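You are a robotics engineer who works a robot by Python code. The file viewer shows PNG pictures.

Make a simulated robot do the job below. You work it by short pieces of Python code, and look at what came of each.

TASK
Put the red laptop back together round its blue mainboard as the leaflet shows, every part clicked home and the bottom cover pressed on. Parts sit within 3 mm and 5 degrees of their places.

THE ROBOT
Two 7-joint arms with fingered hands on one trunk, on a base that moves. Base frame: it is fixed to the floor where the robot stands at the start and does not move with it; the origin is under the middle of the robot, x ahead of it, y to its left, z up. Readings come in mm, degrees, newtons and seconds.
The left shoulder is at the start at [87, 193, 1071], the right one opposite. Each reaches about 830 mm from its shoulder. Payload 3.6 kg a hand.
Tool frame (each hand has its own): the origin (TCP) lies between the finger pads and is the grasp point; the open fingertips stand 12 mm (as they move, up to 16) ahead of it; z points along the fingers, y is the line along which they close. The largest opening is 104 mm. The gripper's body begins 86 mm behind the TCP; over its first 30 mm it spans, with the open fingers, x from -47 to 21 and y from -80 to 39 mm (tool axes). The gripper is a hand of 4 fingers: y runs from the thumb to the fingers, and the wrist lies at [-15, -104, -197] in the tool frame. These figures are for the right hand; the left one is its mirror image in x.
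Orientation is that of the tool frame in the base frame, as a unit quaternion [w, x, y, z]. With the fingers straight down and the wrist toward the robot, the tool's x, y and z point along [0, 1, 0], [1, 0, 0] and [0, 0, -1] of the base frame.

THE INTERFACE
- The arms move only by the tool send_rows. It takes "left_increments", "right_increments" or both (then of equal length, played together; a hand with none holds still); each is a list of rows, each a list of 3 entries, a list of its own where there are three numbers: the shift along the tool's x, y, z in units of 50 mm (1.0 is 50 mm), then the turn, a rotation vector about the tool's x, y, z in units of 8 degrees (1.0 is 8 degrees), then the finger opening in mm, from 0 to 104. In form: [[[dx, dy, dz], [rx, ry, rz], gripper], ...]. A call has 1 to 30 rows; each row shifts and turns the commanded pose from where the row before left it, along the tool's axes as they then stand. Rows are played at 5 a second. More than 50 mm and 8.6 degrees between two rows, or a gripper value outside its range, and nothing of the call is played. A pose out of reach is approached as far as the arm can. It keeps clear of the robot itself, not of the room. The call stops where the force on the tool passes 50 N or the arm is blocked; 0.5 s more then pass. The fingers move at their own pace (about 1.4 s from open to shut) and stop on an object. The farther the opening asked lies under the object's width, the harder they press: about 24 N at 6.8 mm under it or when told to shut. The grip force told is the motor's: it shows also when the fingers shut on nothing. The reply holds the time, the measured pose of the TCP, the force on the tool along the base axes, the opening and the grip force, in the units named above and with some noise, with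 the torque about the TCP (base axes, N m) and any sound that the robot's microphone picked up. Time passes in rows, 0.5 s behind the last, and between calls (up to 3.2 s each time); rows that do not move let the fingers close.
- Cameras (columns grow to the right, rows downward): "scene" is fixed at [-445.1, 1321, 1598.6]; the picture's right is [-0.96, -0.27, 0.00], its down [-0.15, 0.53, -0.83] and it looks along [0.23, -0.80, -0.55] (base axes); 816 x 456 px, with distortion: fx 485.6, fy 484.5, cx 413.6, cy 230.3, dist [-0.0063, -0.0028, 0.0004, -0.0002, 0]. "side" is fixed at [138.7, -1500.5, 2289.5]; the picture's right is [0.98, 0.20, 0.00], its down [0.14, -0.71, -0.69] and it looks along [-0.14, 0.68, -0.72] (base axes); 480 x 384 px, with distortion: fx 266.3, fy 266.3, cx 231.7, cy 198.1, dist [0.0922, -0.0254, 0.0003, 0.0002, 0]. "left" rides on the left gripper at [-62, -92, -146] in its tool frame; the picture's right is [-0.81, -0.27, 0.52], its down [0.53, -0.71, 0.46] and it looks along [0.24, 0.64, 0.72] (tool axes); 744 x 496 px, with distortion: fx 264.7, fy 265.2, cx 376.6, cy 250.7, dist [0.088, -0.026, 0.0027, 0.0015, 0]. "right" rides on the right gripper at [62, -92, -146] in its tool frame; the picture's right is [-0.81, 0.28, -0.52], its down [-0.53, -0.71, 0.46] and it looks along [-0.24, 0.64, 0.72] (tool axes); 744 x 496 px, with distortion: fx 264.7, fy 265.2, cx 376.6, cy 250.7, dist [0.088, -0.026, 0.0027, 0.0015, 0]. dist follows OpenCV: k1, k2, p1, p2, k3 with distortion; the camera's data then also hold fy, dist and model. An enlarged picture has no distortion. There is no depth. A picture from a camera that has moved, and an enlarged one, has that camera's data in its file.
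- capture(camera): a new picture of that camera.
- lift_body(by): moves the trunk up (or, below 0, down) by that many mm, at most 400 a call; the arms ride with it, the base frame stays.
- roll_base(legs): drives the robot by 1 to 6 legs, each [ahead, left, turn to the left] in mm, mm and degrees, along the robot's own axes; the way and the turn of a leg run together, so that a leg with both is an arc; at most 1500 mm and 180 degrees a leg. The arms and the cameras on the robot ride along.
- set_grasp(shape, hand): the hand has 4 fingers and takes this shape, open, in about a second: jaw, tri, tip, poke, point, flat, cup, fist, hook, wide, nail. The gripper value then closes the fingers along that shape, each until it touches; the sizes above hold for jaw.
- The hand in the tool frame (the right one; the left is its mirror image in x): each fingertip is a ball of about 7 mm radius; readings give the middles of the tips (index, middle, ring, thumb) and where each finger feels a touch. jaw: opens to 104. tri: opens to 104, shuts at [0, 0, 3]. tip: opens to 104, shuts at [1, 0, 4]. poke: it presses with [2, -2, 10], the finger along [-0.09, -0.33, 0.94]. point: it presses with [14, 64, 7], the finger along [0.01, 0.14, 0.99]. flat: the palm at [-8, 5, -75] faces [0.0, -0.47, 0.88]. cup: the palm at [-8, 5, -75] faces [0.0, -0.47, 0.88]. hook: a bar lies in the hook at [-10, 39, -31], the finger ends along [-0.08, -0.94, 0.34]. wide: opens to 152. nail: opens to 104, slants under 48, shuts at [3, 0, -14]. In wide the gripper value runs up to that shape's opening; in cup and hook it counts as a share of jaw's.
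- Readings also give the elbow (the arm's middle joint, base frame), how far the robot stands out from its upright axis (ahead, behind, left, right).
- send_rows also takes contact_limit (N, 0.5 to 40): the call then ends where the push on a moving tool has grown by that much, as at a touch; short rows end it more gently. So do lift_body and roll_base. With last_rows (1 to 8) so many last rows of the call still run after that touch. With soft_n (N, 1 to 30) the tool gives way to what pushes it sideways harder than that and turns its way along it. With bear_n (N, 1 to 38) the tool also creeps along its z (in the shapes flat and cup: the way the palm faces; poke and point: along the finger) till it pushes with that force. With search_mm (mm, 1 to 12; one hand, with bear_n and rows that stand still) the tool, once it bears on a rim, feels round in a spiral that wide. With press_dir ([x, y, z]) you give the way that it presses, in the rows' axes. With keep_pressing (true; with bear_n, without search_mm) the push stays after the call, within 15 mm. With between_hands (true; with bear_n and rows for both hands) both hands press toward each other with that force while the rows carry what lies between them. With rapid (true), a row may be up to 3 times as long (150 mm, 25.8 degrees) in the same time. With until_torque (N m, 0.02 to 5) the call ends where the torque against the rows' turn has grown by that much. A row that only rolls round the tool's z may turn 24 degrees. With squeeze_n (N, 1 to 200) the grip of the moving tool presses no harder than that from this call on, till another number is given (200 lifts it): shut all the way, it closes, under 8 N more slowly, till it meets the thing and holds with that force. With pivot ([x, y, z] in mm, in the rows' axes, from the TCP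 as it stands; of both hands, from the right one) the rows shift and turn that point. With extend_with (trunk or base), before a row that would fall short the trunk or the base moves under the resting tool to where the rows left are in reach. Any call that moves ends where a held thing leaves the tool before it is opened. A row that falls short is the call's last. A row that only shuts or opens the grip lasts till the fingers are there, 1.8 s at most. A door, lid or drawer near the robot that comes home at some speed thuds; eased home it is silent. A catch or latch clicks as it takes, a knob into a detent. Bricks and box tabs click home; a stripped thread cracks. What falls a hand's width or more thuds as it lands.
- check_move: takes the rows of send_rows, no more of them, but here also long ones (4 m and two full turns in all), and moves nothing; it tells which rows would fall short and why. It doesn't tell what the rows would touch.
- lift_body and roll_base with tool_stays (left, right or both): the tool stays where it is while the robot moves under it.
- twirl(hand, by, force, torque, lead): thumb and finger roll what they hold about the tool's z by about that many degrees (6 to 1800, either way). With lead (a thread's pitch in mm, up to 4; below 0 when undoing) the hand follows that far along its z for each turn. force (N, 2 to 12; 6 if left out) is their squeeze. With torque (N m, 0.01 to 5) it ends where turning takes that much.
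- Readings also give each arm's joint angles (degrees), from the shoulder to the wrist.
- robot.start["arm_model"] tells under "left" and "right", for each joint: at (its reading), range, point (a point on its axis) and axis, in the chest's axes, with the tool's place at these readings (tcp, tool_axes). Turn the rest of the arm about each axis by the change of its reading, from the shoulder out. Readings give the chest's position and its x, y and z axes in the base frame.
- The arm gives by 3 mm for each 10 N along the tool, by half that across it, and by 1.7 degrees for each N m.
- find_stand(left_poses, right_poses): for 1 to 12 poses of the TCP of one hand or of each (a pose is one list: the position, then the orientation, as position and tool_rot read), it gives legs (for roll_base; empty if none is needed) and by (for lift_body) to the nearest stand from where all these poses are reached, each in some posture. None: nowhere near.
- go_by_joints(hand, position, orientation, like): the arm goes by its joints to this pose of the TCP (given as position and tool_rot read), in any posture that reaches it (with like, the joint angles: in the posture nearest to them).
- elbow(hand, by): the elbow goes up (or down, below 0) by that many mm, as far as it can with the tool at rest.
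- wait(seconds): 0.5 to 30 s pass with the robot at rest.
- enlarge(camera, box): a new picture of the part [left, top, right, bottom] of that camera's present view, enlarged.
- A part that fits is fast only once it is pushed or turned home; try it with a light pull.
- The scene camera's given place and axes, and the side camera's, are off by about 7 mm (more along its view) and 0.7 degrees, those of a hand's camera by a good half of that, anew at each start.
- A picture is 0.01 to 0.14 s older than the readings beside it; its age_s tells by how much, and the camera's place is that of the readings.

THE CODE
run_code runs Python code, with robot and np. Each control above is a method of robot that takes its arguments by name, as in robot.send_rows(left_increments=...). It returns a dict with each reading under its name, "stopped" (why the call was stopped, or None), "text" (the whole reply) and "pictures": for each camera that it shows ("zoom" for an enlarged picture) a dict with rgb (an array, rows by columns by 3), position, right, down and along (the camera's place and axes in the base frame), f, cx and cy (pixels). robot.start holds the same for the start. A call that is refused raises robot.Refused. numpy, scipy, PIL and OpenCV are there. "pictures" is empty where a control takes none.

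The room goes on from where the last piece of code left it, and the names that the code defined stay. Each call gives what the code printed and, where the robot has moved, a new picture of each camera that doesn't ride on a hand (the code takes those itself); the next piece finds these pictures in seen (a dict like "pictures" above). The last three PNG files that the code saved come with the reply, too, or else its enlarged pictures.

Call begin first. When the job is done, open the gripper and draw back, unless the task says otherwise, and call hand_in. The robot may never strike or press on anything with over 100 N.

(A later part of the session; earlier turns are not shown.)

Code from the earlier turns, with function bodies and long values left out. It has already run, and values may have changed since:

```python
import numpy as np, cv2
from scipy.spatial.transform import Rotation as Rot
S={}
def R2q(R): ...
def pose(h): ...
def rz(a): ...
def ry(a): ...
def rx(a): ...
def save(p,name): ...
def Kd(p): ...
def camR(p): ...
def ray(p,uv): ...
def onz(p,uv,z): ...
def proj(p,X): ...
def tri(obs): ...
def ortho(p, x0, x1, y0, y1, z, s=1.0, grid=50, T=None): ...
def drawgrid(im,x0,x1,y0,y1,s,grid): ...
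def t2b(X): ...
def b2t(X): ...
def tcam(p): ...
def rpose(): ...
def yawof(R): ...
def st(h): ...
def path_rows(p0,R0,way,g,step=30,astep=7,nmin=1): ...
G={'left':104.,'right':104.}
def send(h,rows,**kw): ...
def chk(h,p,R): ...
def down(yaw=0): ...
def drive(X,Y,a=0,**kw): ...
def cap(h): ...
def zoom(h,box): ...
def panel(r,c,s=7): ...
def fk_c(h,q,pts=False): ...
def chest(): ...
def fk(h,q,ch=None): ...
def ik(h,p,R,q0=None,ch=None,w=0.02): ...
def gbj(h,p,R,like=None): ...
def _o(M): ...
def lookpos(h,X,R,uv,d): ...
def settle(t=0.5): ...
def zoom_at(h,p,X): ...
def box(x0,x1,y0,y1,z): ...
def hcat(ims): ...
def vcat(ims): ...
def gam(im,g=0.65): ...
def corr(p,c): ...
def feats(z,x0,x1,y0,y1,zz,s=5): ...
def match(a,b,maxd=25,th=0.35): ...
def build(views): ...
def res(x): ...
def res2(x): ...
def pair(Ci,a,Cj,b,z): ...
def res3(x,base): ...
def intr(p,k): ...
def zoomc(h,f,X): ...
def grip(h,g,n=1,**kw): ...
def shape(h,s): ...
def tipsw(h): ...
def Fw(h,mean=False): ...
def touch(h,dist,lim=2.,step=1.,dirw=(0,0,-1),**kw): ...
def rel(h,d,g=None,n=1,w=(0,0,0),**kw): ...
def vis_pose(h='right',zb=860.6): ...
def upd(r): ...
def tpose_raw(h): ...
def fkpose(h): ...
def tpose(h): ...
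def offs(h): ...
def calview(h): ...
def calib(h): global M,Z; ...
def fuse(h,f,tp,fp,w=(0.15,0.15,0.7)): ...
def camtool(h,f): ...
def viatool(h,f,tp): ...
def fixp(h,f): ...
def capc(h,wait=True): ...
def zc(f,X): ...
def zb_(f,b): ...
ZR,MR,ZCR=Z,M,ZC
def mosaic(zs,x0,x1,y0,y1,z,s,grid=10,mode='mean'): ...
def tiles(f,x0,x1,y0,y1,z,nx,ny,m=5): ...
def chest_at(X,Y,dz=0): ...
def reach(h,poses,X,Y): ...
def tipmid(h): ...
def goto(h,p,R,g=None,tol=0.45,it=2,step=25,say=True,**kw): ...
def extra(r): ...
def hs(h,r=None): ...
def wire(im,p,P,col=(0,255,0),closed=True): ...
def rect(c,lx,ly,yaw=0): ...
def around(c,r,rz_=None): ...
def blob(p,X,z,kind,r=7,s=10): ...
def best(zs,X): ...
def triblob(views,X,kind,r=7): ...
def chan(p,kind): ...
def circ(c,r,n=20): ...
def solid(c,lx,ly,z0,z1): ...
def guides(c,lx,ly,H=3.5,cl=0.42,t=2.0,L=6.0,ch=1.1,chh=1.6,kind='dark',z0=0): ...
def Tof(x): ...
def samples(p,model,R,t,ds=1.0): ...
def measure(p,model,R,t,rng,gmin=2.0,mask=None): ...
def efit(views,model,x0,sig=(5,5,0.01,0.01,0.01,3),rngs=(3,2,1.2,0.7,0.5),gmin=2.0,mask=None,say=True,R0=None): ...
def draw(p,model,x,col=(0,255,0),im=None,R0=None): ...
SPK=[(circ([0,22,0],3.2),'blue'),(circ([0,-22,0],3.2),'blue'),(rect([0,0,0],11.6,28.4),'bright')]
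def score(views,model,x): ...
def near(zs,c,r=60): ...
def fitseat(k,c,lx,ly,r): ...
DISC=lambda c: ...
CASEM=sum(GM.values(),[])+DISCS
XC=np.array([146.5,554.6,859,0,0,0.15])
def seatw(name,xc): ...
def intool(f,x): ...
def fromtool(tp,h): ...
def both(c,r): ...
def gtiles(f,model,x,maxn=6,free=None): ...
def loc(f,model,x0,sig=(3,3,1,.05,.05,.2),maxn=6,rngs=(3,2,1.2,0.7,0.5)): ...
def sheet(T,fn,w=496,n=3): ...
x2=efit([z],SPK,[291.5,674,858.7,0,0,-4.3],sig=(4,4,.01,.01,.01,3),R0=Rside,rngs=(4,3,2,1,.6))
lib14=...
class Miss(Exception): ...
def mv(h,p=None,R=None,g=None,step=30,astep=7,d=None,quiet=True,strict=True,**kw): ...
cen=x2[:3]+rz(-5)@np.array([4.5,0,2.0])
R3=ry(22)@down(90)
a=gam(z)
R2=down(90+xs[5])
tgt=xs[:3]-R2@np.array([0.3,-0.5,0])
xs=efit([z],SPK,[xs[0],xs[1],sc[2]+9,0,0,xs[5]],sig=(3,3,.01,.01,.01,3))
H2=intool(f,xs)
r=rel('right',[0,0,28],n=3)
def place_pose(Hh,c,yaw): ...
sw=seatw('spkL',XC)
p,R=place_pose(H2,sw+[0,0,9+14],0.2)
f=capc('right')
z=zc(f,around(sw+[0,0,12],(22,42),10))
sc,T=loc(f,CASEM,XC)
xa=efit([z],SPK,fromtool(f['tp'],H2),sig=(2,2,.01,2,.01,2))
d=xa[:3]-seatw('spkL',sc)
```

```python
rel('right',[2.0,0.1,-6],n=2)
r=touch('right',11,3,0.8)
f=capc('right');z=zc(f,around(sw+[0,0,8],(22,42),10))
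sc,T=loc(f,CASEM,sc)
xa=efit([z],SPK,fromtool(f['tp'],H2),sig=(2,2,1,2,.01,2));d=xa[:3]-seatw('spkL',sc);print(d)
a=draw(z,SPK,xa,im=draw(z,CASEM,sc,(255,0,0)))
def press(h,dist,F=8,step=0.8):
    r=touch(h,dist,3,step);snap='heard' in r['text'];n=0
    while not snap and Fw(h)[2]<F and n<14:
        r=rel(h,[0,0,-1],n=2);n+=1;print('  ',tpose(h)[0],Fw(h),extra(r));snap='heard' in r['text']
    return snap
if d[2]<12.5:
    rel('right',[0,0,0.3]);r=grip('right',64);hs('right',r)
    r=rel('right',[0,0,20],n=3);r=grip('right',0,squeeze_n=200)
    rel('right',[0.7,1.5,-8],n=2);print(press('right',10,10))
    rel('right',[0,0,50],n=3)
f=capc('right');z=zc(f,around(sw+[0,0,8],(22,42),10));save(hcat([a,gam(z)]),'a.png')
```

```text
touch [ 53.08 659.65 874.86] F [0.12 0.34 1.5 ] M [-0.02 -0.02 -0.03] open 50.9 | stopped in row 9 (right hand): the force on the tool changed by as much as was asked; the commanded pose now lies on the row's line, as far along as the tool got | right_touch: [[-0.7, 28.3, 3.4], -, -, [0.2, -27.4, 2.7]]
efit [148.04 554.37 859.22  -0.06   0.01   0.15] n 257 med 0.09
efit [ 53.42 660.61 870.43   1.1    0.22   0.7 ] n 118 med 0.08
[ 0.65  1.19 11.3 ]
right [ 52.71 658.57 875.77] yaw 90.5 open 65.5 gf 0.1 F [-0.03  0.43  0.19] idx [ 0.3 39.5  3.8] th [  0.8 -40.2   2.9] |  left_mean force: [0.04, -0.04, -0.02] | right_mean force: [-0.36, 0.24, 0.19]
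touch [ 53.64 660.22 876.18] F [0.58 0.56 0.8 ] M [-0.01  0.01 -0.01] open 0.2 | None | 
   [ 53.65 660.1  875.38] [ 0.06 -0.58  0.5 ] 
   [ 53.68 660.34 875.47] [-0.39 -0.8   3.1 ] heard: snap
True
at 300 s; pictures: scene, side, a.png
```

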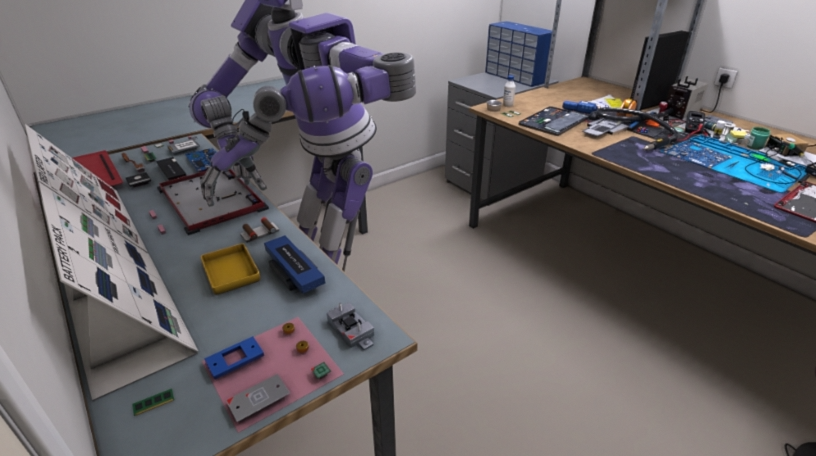

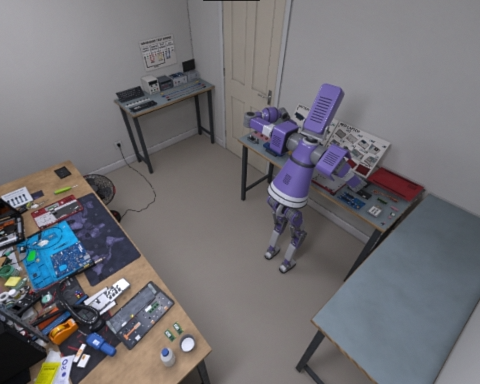

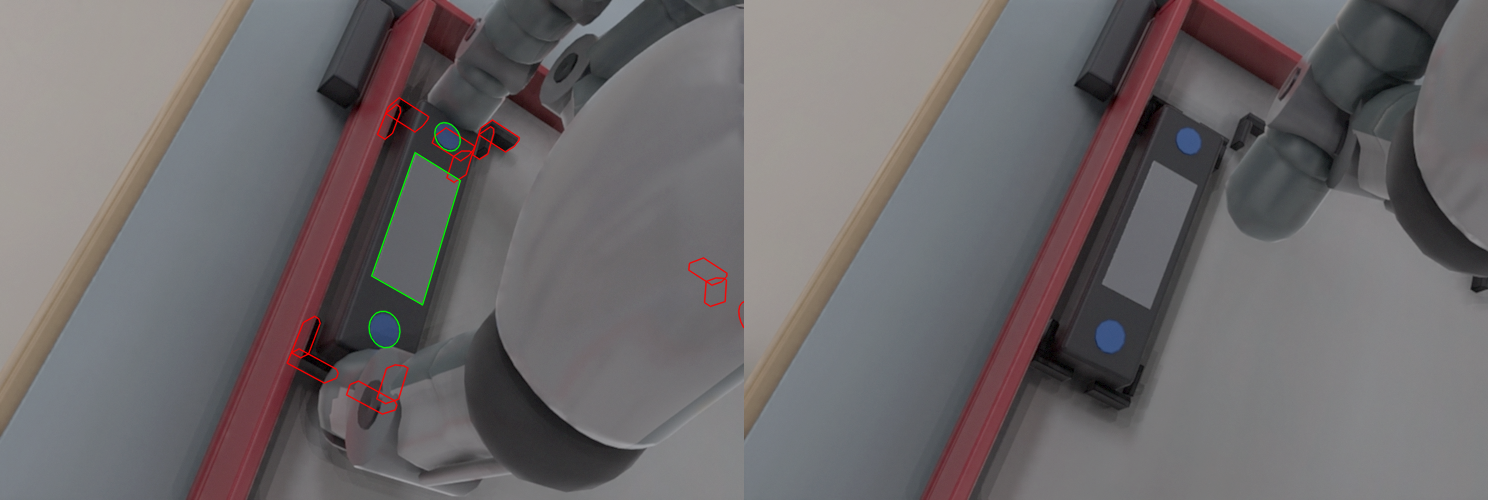

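```python
mv('right',[130,560,960],down(60))
VB=ZCR[0:26]
def fz(model,x0,views=VB,sig=(2,2,4,.01,.01,1),rngs=(2.5,2,1.2,.7,.5)):
    vs=[p for p in views if best([p],x0[:3]) is not None]
    return efit(vs,model,x0,sig=sig,rngs=rngs)
print('strip2');fz([(rect([0,0,0],1.8,56),'gold')],[69.8,303.2,864,0,0,-1.5])
print('strip1');fz([(rect([0,0,0],1.8,56),'gold')],[119.8,302,864,0,0,-1.5])
print('port');fz([(rect([0,0,0],14,14),'bright')],[68,354,866,0,0,-1.5])
print('ring');h1=fz([(circ([0,0,0],4.5),'gold'),(circ([0,0,0],2),'-gold')],[118.6,349.2,861.8,0,0,-1.5])
print('coinpad');fz([(circ([0,0,0],8),'gold')],[52,207,862.5,0,0,-1.5])
print('pad');fz([(rect([0,0,0],22,60),'-blue')],[52.6,303.6,862.5,0,0,-1.5])
print('cpu');fz([(rect([0,0,0],24,24),'green')],[94.7,227,862.5,0,0,-1.5])
mv('right',[170,480,930],down(30));f=capc('right')
z1=zc(f,around([153.3,539.3,862],10));z2=zc(f,around([239,695.5,862],12))
fp=f
save(vcat([hcat([gam(z1),gam(z2)]),hcat([gam(ZCR[12]),gam(ZCR[15])])]),'a.png')
```

```text
strip2
efit [ 69.72 303.38 864.84  -0.    -0.    -1.56] n 2002 med 0.13
strip1
efit [119.8  301.87 865.02   0.    -0.    -1.55] n 1765 med 0.11
port
efit [ 68.06 352.32 866.57  -0.     0.    -1.3 ] n 665 med 0.04
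ring
efit [118.62 349.17 861.81   0.    -0.    -1.5 ] n 480 med 0.06
coinpad
efit [ 52.02 207.26 863.4   -0.    -0.    -1.47] n 357 med 0.11
pad
efit [ 52.69 303.56 862.59  -0.    -0.    -1.59] n 2841 med 0.05
cpu
efit [ 94.64 227.02 862.21   0.     0.    -1.57] n 1316 med 0.03
at 304 s; pictures: scene, side, a.png
```

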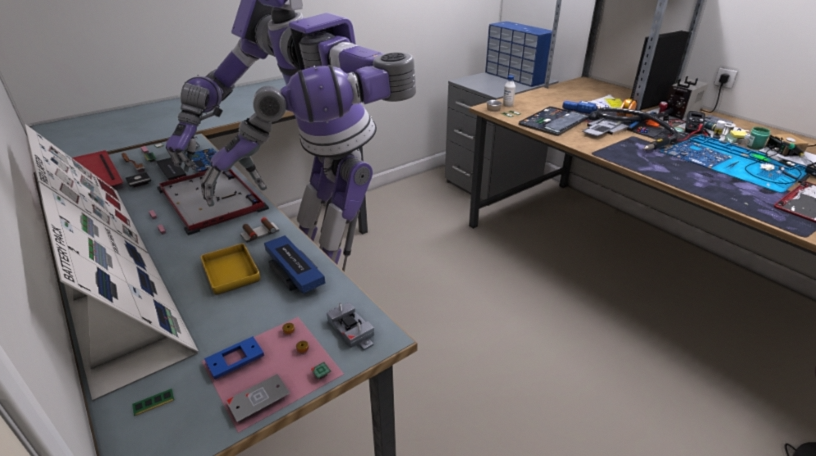

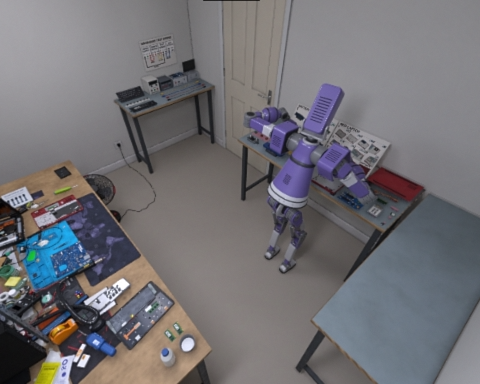

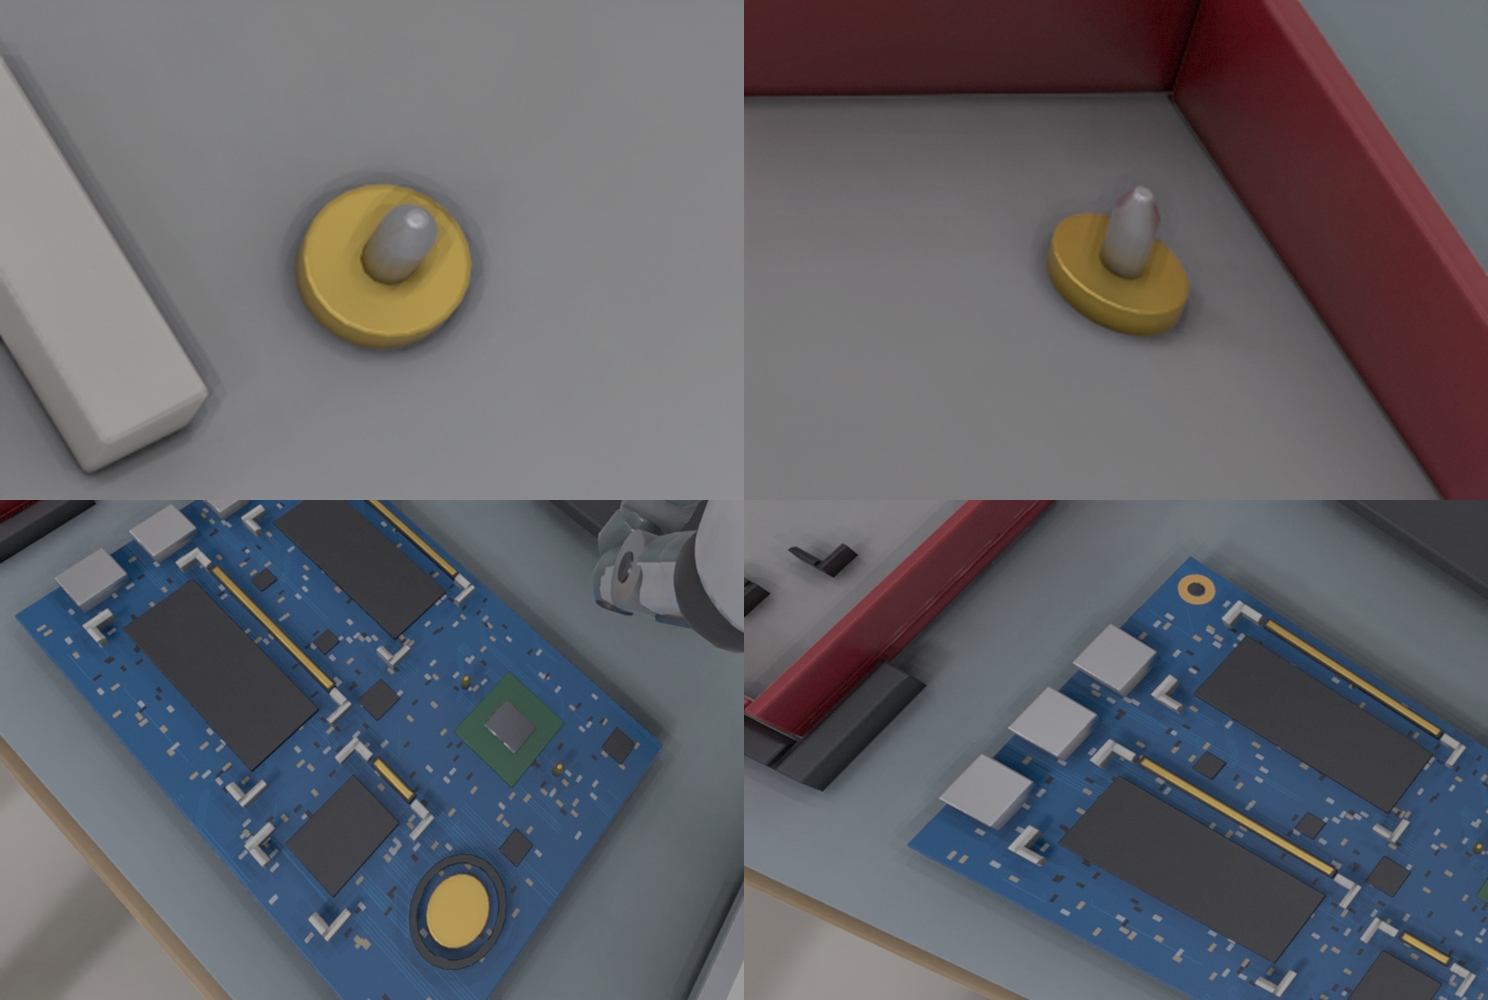

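```python
sc,T=loc(fp,CASEM,XC)
Rc_,tc_=Tof(sc)
for zz,uv,c in((z1,(416,218),[6.8,-15.25]),(z2,(1142-744,193),[92.8,140.75])):
    P0=tc_+Rc_@np.r_[c,0];v=ray(zz,uv);o=zz['position'];t=((P0-o)[:2]@v[:2])/(v[:2]@v[:2]);print('pin tip',o+t*v-P0)
XB0=np.array([73.6,272.4,861.83,0,0,-1.55])
def tob(x): R,t=Tof(XB0);return R.T@(np.array(x[:3])-t)
for nm,x in dict(strip2=[69.72,303.38,864.84],strip1=[119.8,301.87,865.02],port=[68.06,352.32,866.57],ring=[118.62,349.17,861.81],coin=[52.02,207.26,863.4],pad2=[52.69,303.56,862.59],cpu=[94.64,227.02,862.21]).items(): print(nm,tob(x))
for nm,m,x in(('pad1',[(rect([0,0,0],22,60),'-blue')],[102.8,302.2,862.6]),('wifipad',[(rect([0,0,0],22,18.5),'-blue')],[46,243.3,862.6]),('ring2',[(circ([0,0,0],4.5),'gold'),(circ([0,0,0],2),'-gold')],[28.5,195.6,861.8]),('wstrip',[(rect([0,0,0],1.8,14),'gold')],[63,243,864.9])):
    print(nm,tob(fz(m,x+[0,0,-1.55])))
mv('right',[90,400,980],down(0))
shape('right','tri');hs('right');print(S['right_fingertips'])
mv('right',[74,275,925],down(-1.55))
```

```text
efit [147.12 554.38 858.88   0.02   0.02   0.26] n 567 med 0.06
pin tip [ 0.21 -0.4   6.53]
pin tip [ 0.02 -0.02  7.64]
strip2 [-4.72 30.86  3.01]
strip1 [45.39 30.71  3.19]
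port [-7.7  79.74  4.74]
ring [42.93 77.96 -0.02]
coin [-19.81 -65.7    1.57]
pad2 [-21.75  30.58   0.76]
cpu [ 22.26 -44.79   0.38]
efit [102.83 302.11 862.66  -0.    -0.    -1.6 ] n 2704 med 0.09
pad1 [28.42 30.49  0.83]
efit [ 45.96 243.32 863.1   -0.     0.    -1.52] n 1169 med 0.07
wifipad [-26.84 -29.81   1.27]
efit [ 29.02 196.48 862.29  -0.    -0.    -1.55] n 67 med 0.06
ring2 [-42.51 -77.1    0.46]
efit [ 63.03 243.12 864.88  -0.    -0.    -1.47] n 617 med 0.12
wstrip [ -9.78 -29.55   3.05]
right hand would fall short: row 4, 5 (row 4: joint 4 at its end (1 is at the shoulder); short by 27.0 mm and 6.0 degrees; the last pose is in reach with the trunk moved by -350.0 mm; with extend_with the robot looks for a place from which the rows are in reach)
right fingertips at the last pose, as now bent (base frame): [[603.0, 78.0, 983.0], [621.0, 79.0, 1036.0], [632.0, 66.0, 1046.0], [624.0, 88.0, 983.0]]
Traceback (most recent call last):
  File "code53", line 10, in <module>
    mv('right',[90,400,980],down(0))
    ~~^^^^^^^^^^^^^^^^^^^^^^^^^^^^^^
Miss: check
at 304 s; pictures: scene, side, 655_zoom.png, 656_zoom.png, 657_zoom.png
```

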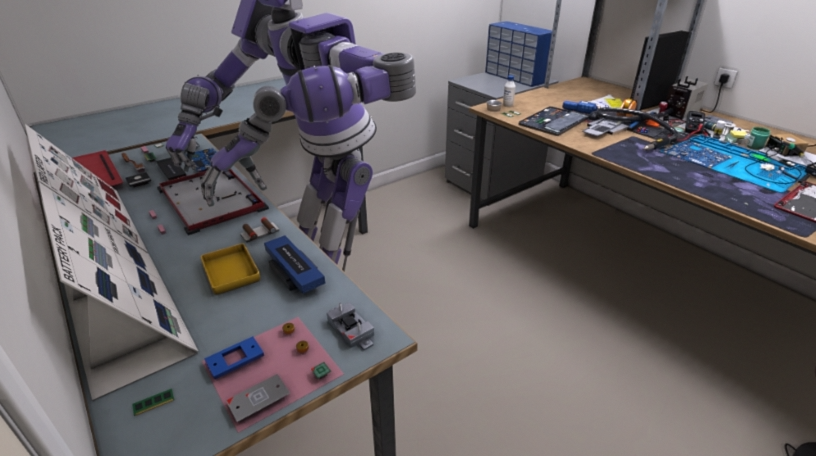

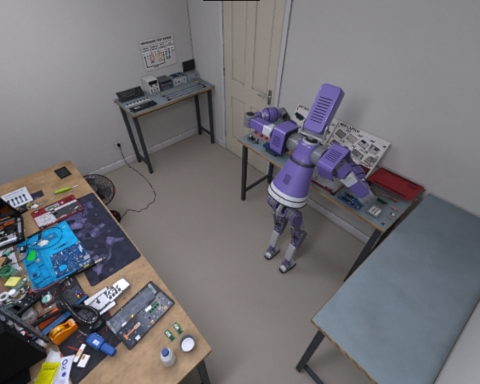

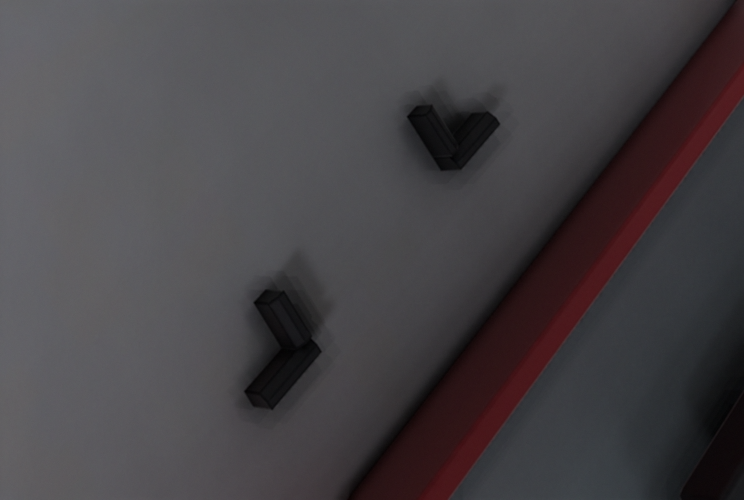

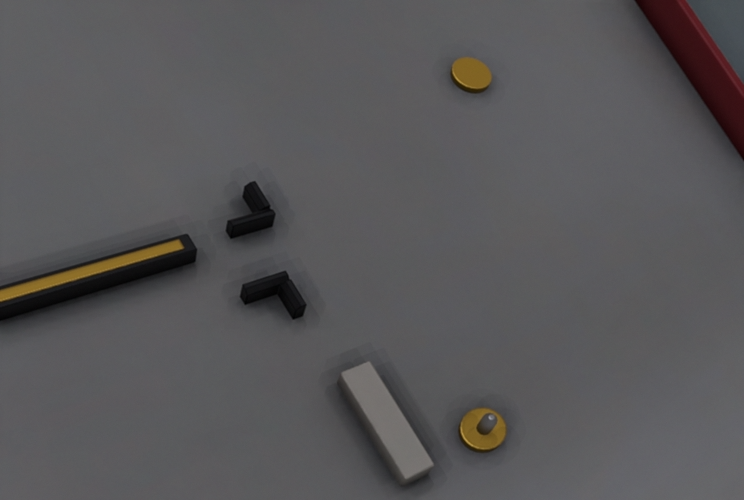

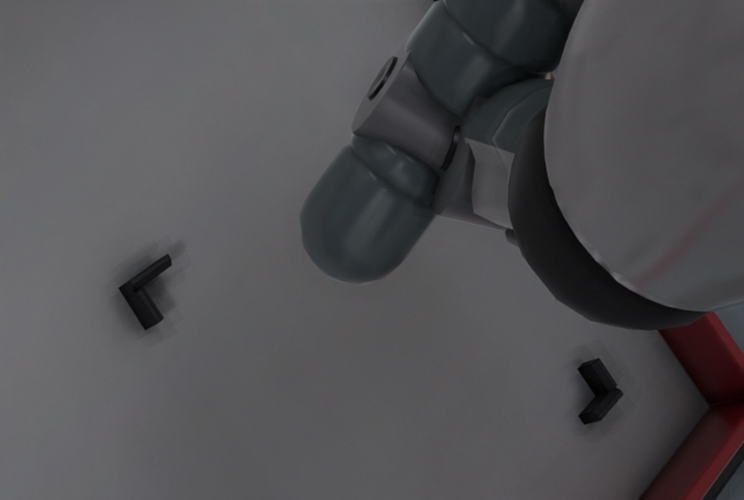

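```python
mv('right',[190,450,990],down(20))
shape('right','tri');hs('right');print(S['right_fingertips'])
drive(-305,570)
BRD=[(rect([-21.75,30.55,0.8],22,60),'-blue'),(rect([28.35,30.55,0.8],22,60),'-blue'),(rect([-26.84,-29.81,1.2],22,18.5),'-blue'),
 (rect([22.26,-44.79,0.38],24,24),'green'),(circ([-19.81,-65.7,1.57],8),'gold'),(circ([43,78,0],4.5),'gold'),(circ([43,78,0],2),'-gold'),(circ([-43,-78,0],4.5),'gold'),(circ([-43,-78,0],2),'-gold')]
mv('right',[100,350,960],down(-1.55))
mv('right',[74,275,915],down(-1.55))
f=capc('right');xb,T=loc(f,BRD,XB0,sig=(3,3,1,.05,.05,1));print(f['tp'][0],S['right_fingertips'])
save(vcat([draw(f,BRD,xb),sheet(T,lambda p:draw(p,BRD,xb))]),'a.png')
```

```text
right [188.76 450.43 989.42] yaw 19.9 open 94.4 gf 0.0 F [0.3 0.1 0.3] idx [ 6.7 50.6  4.6] th [ -1.4 -54.6   2.6] | 
[[6.7, 50.6, 4.6], [-9.3, 51.2, 3.8], [-25.8, -7.3, -55.8], [-1.4, -54.6, 2.6]]
base [-305.12  571.25   -0.35] None 
efit [ 73.29 271.57 860.84   0.02  -0.03  -1.54] n 428 med 0.09
[ 74.66 274.35 914.75] [[8.4, 58.2, 3.0], [-9.1, 58.7, 3.9], [-25.8, -7.3, -55.8], [0.3, -59.2, 2.0]]
at 311 s; pictures: scene, side, a.png
```

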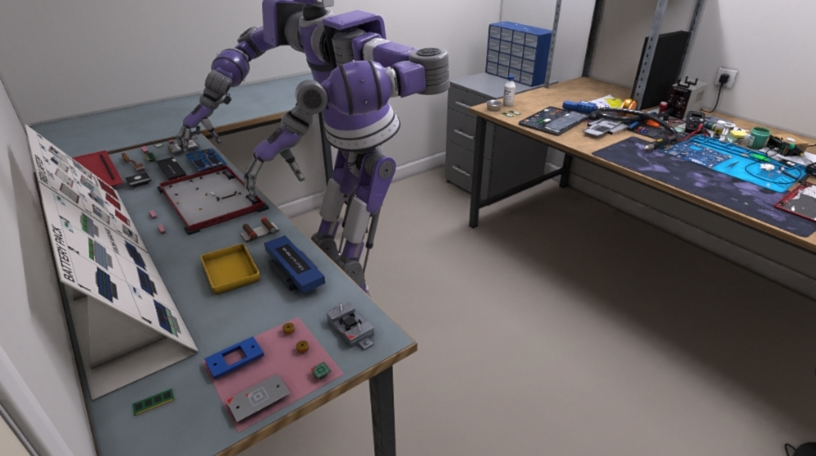

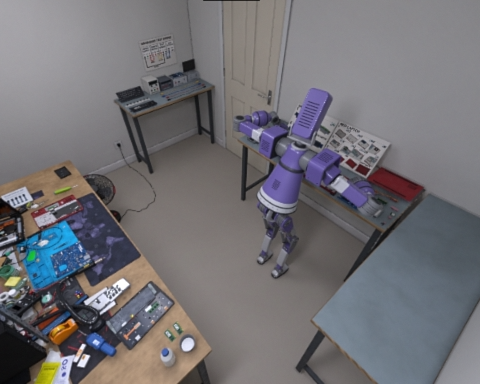

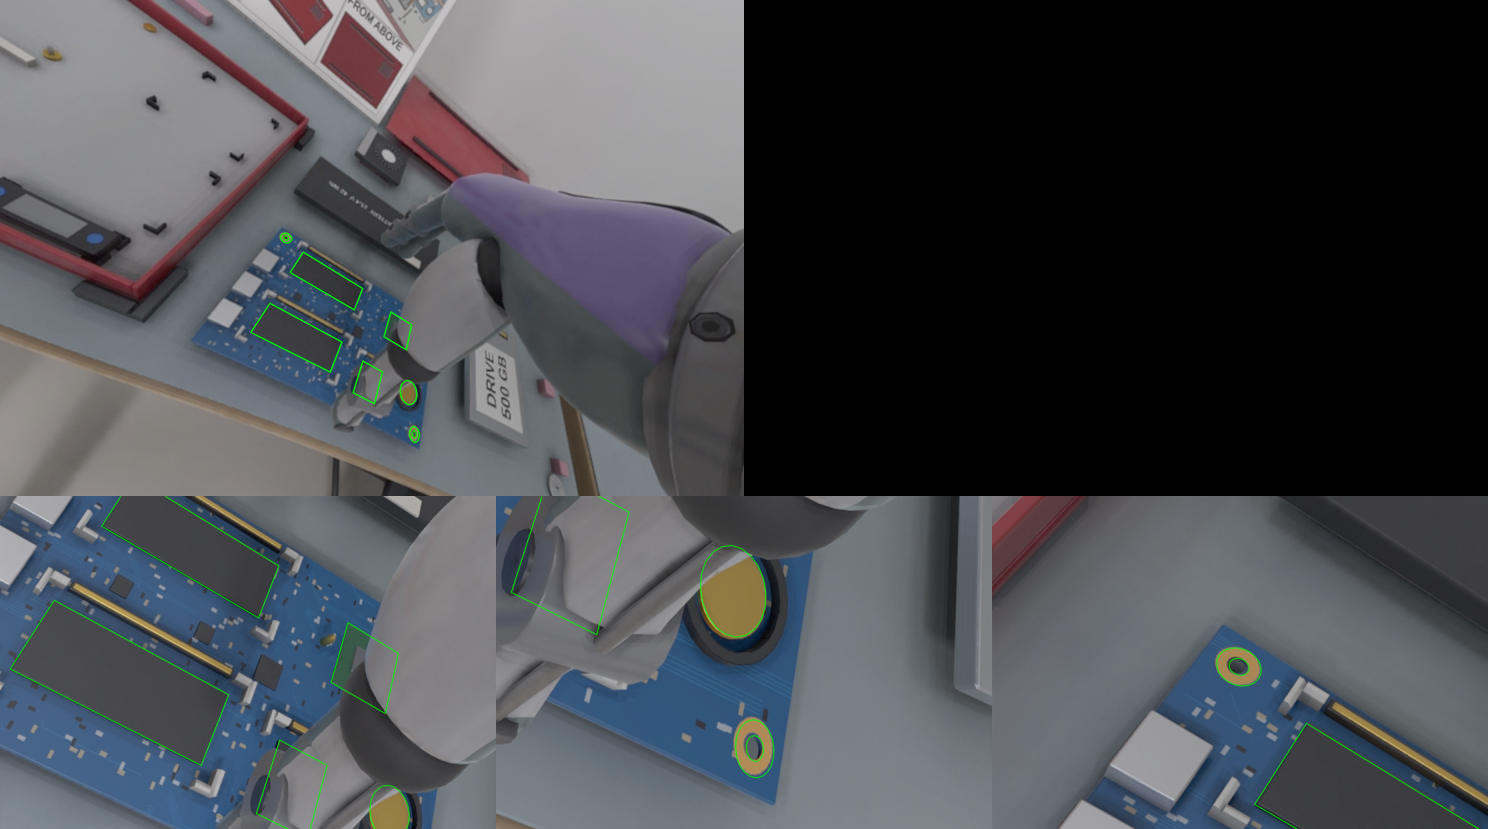

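```python
p0=f['tp'][0]
rel('right',[73.2-p0[0],273.6-p0[1],-34],n=3)
r=touch('right',16.4,2,1.5);hs('right',r)
r=grip('right',80,squeeze_n=12);r=grip('right',80,n=4);hs('right',r);print(S['right_fingertips'])
f=capc('right');xb,T=loc(f,BRD,xb,sig=(3,3,1,1,1,1));HB=intool(f,xb);print(HB[0])
F0=Fw('right',True)
r=rel('right',[0,0,6],n=4);r=settle(1);hs('right',r);print(S['right_moment'])
f=capc('right');xb,T=loc(f,BRD,fromtool(f['tp'],HB),sig=(3,3,3,3,3,1));HB=intool(f,xb);print(HB[0])
save(vcat([sheet(T,lambda p:draw(p,BRD,xb))]),'a.png')
```

```text
touch [ 73.62 274.05 863.59] F [-0.16 -0.12  0.1 ] M [ 0.01 -0.01  0.02] open 102.1 | None | 
right [ 73.62 274.05 863.59] yaw -1.4 open 102.1 gf 0.0 F [-0.16 -0.12  0.1 ] idx [ 8.4 58.2  3. ] th [  0.3 -59.2   2. ] |  
right [ 73.34 274.45 864.33] yaw -1.5 open 95.1 gf 12.3 F [-1.07  0.53  2.06] idx [ 8.6 55.1  4.6] th [ -1.  -54.8   2.7] |  left_mean force: [-0.04, 0.12, 0.11] | right_mean force: [-1.07, -0.53, 2.06] | right_touch: [[8.8, 50.8, 2.5], [-8.8, 50.2, 4.0], -, [0.0, -50.4, 3.2]]
[[8.6, 55.1, 4.6], [-8.9, 55.1, 3.5], [-24.8, -4.8, -64.7], [-1.0, -54.8, 2.7]]
efit [ 72.88 272.15 861.17   0.2   -0.84  -1.1 ] n 386 med 0.10
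[-2.34 -0.34  3.31]
right [ 73.02 274.11 871.24] yaw -1.5 open 69.9 gf 4.2 F [0.31 0.04 2.99] idx [ 9.1 43.5  5.4] th [  0.  -38.2   3.7] |  left_mean force: [0.05, 0.13, 0.11] | right_mean force: [0.15, 0.27, 2.99] | right_touch: [[9.8, 39.6, -3.5], [-9.9, 41.0, -3.7], -, [-2.0, -37.5, 10.0]]
[-0.06, 0.05, -0.02]
efit [ 70.43 270.33 868.79  -2.88  -7.43  -1.6 ] n 110 med 0.12
[-3.9  -2.94  2.33]
at 320 s; pictures: scene, side, a.png
```

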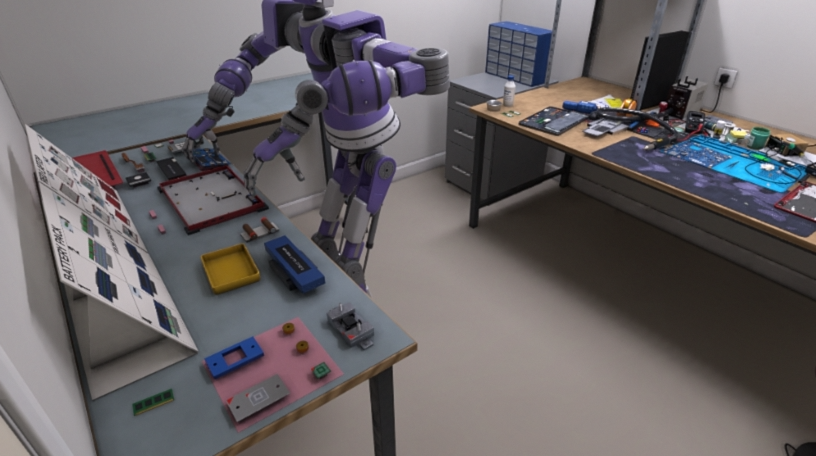

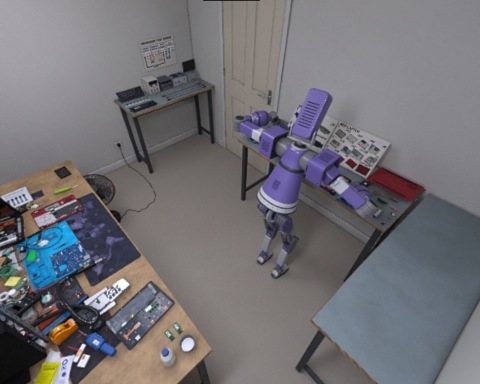

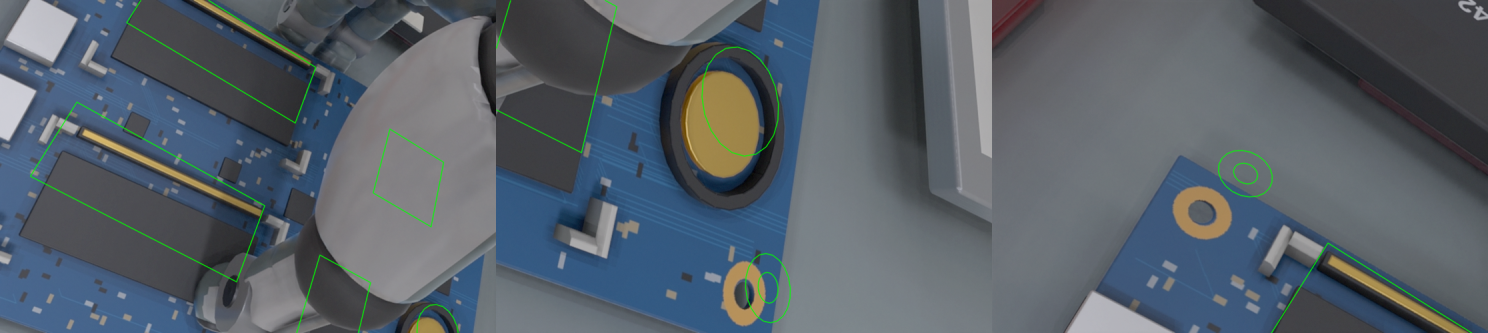

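```python
xb2,T=loc(f,BRD,[63,272,866,0,-10,-1.5],sig=(10,10,6,4,6,4),rngs=(8,6,4,3,2,1,.6))
save(vcat([hcat([draw(f,BRD,xb2),gam(zoom('scene',[170,125,250,180]))]),gam(zoom('side',[330,180,380,220]))]),'a.png')
```

```text
efit [ 59.23 269.39 875.41  -1.36 -29.32   3.24] n 178 med 0.07
at 320 s; pictures: a.png
```

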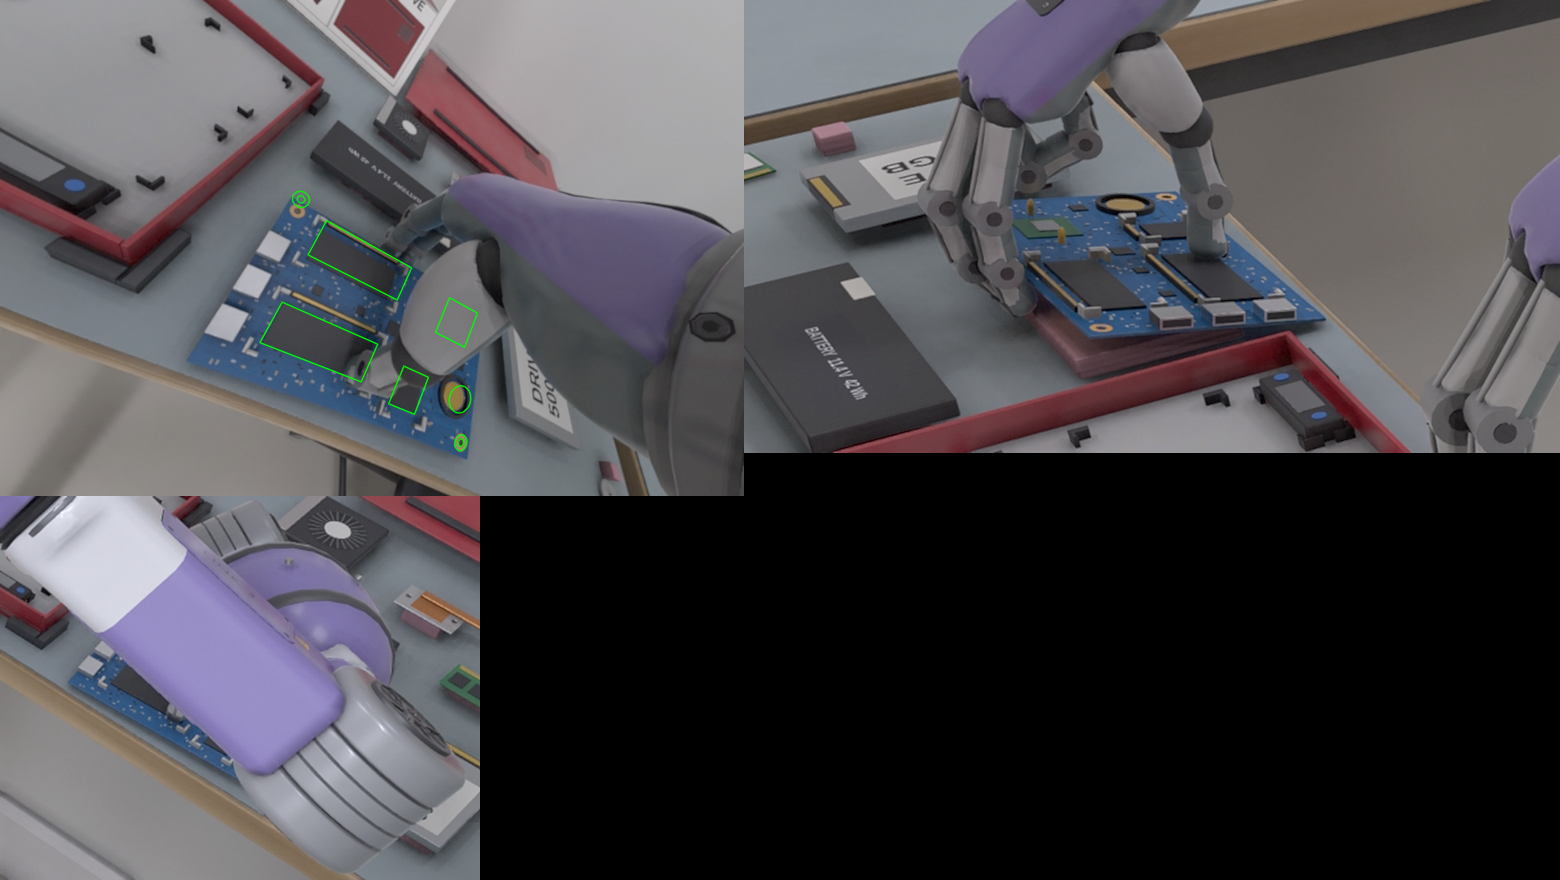

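```python
for g in (76,82,88,94,104):
    r=rel('right',[0,0,0.8],g=g,n=2);hs('right',r)
r=rel('right',[0,0,40],n=4)
f=capc('right');xb,T=loc(f,BRD,[63,272,861,0,0,-1.5],sig=(10,10,1,.05,.05,4),rngs=(8,6,4,3,2,1,.6))
save(hcat([draw(f,BRD,xb),gam(zoom('scene',[170,125,250,180]))]),'a.png')
```

```text
right [ 73.33 274.56 870.83] yaw -1.5 open 75.8 gf 0.1 F [0.58 0.56 1.3 ] idx [ 9.7 45.2  4.5] th [  0.1 -47.6   2.8] |  right_touch: [-, -, -, [0.3, -46.2, 10.2]]
right [ 73.28 274.   871.1 ] yaw -1.5 open 84.4 gf 0.0 F [-0.56 -0.42  0.5 ] idx [ 8.9 48.2  4. ] th [  0.5 -50.4   2.9] |  right_touch: [-, -, -, [-0.1, -50.2, 10.0]]
right [ 73.11 274.13 872.3 ] yaw -1.5 open 89.3 gf 0.0 F [0.58 0.56 0.2 ] idx [ 9.2 51.4  3.4] th [  0.2 -53.    2.8] |  right_touch: [-, -, -, [-0.2, -52.1, 11.1]]
right [ 73.21 274.54 872.65] yaw -1.4 open 95.4 gf 0.0 F [ 0.44 -0.42  0.1 ] idx [ 9.  53.1  4.1] th [ -0.6 -56.2   2.6] |  
right [ 73.57 273.81 874.27] yaw -1.4 open 101.0 gf 0.2 F [ 0.72  0.54 -0.8 ] idx [ 9.  56.9  4.3] th [ -0.2 -60.    1.1] |  
efit [ 60.56 267.4  862.39   0.    -0.03  -0.69] n 222 med 0.11
at 326 s; pictures: scene, side, a.png
```

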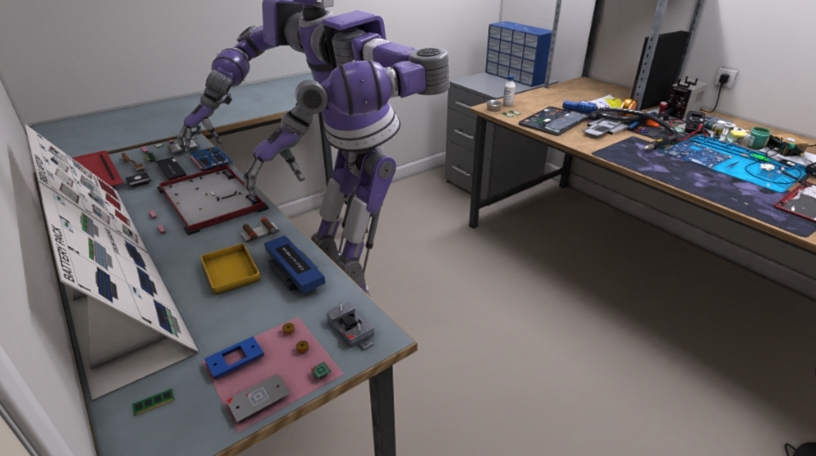

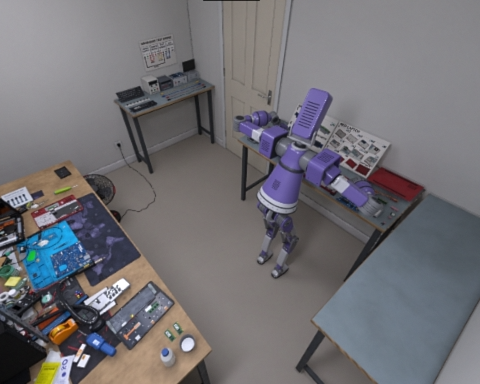

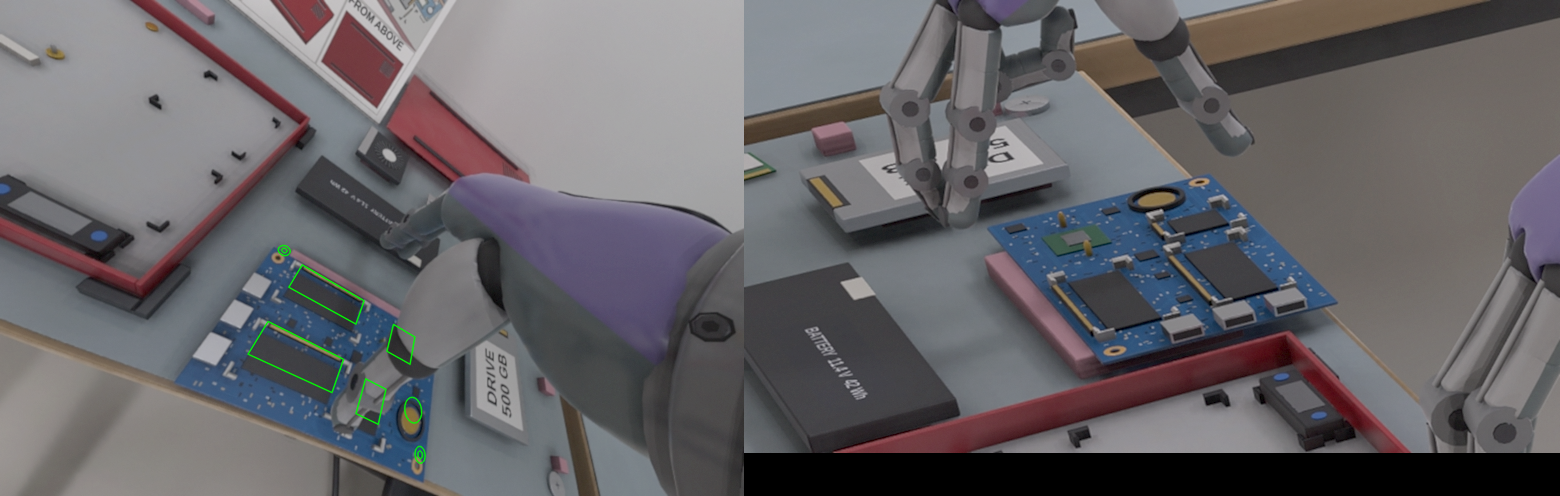

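```python
xb,T=loc(f,BRD,[52,268,861,0,0,-1],sig=(10,10,1,.05,.05,4),rngs=(5,4,3,2,1,.6))
a=draw(f,BRD,xb);print(f['tp'][0])
shape('right','tip');grip('right',60,squeeze_n=10)
Rp=ry(-20)@down(0);th=np.array(S['right_fingertips'][3])
start=np.array([xb[0]-50-13,xb[1]+2,xb[2]-1.5])
mv('right',start+[0,0,40]-Rp@th,Rp)
r=mv('right',start-Rp@th,Rp,step=4,contact_limit=2);print(tipsw('right'))
for i in range(3):
    r=rel('right',[9,0,0],n=6,contact_limit=5);hs('right',r)
    if r['stopped']:break
rel('right',[-6,0,0],n=2);rel('right',[0,0,40],n=3)
f=capc('right');xb,T=loc(f,BRD,xb+[21,0,0,0,0,0],sig=(10,10,1,.05,.05,4),rngs=(6,4,3,2,1,.6))
save(hcat([a,draw(f,BRD,xb)]),'a.png')
```

```text
efit [ 53.04 267.29 861.56   0.03  -0.02  -0.26] n 348 med 0.09
[ 73.13 275.05 914.43]
[[ 59.68 267.43 884.58]
 [  2.99 259.23 918.36]
 [ -2.19 242.75 925.98]
 [-10.93 267.82 860.43]]
right [ 32.06 268.65 875.7 ] yaw -0.1 open 59.7 gf 0.0 F [-0.03 -0.78 -0.5 ] idx [ 0.  37.2  4.3] th [  0.2 -37.4   2.7] |  
right [ 41.15 267.59 875.61] yaw -0.1 open 59.9 gf 0.0 F [-0.6 -0.2  0.6] idx [ 0.  37.2  4.3] th [  0.2 -37.4   2.7] |  right_touch: [-, -, -, [0.0, -31.7, 5.8]]
right [ 49.24 267.71 876.06] yaw -0.1 open 59.7 gf 0.0 F [ 0.54 -0.22  0.  ] idx [ 0.  37.2  4.3] th [  0.2 -37.4   2.7] |  right_touch: [-, -, -, [-0.5, -30.7, 5.8]]
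efit [ 72.15 268.28 861.35   0.04  -0.09   2.15] n 449 med 0.11
at 338 s; pictures: scene, side, a.png
```

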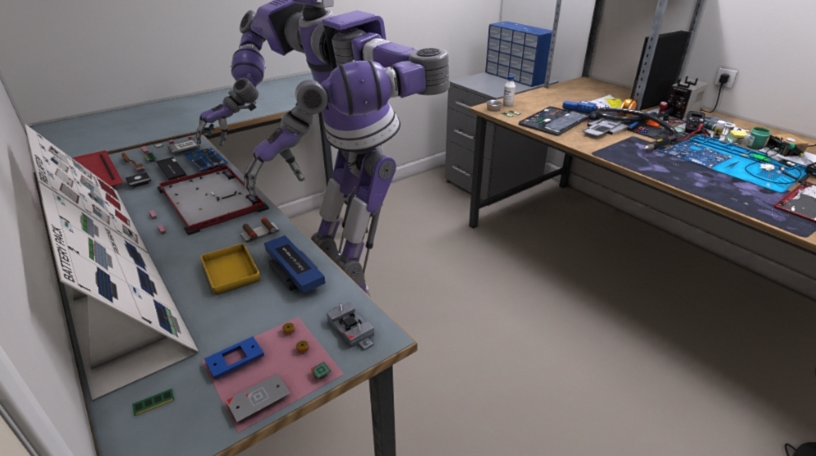

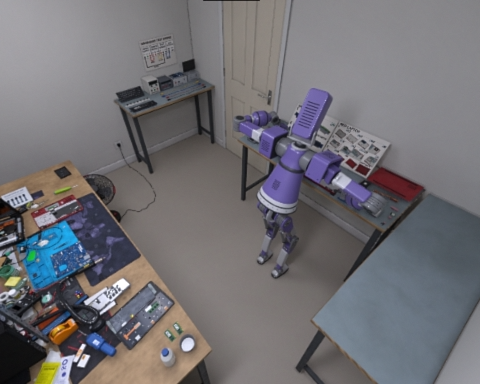

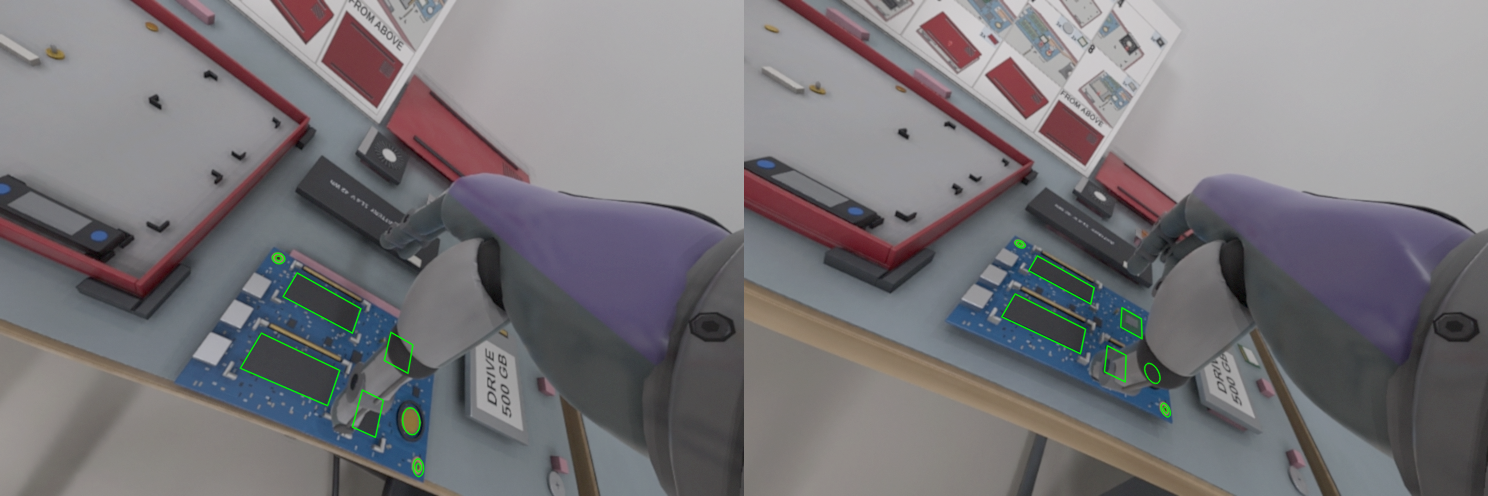

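```python
sp=tcam(seen['scene'])
pL=np.array([170,960,1150.]);v=pL-sp['position'];v/=np.linalg.norm(v)
xa_=-v;za=np.array([0,0,-1.]);za-=xa_*(za@xa_);za/=np.linalg.norm(za);RL=np.array([xa_,np.cross(za,xa_),za]).T
print(RL,ik('left',pL,RL))
mv('left',pL,RL)
ims=[]
def side(h):
    p,R=tpose(h);z=zoom_at('scene',sp,[p+R@np.array([0,a,b]) for a in(-85,85) for b in(-60,20)])
    T=(np.array([-R[:,2],R[:,1],R[:,0]]).T,p)
    im=gam(ortho(z,-25,70,-90,90,0,2.7,0,T))
    cv2.putText(im,'%s %.0f'%(S[h+'_shape'],S[h+'_opening']),(5,15),0,0.5,(255,255,0),1);return im
for sname,gs in (('tri',[100,70]),('tip',[35]),('wide',[100]),('nail',[70,55,44,35,15])):
    shape('left',sname)
    for g in gs:
        grip('left',g);grip('left',g,n=3);ims.append(side('left'))
save(vcat([hcat(ims[i:i+3]) for i in (0,3,6)]),'a.png')
for H in (3,3.5,4,4.5,5):
    Gd=guides([-21.75,30.55],30,67.6,H=H,chh=1.5,kind='-blue');Gd=guides([-21.75,30.55],30,67.6,H=H,chh=1.5,kind='-blue')
    vs=ZCR[0:26:2];x=efit(vs,Gd,XB0,sig=(1,1,.01,.01,.01,.01),rngs=(1,.6),say=False);print(H,x[:2]-XB0[:2],score(vs,Gd,x))
```

```text
[[ 0.23  0.97  0.1 ]
 [ 0.89 -0.25  0.38]
 [ 0.39  0.   -0.92]] (array([109.41,  80.79, -82.98, 115.73,  63.07, -71.58,  16.32]), 0.007713612835522457, 28.268323179547906)
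3 [-0.05 -0.11] (np.float64(0.20855762455935734), np.float64(-0.15126791411447196))
3.5 [-0.04 -0.1 ] (np.float64(0.19852490245582105), np.float64(-0.14780125587168064))
4 [-0.04 -0.1 ] (np.float64(0.18881515836148288), np.float64(-0.14180480774578516))
4.5 [-0.03 -0.11] (np.float64(0.14617023181515523), np.float64(-0.11888796442720709))
5 [-0.05 -0.13] (np.float64(0.10577412664754186), np.float64(-0.06805151405224531))
at 361 s; pictures: scene, side, a.png
```

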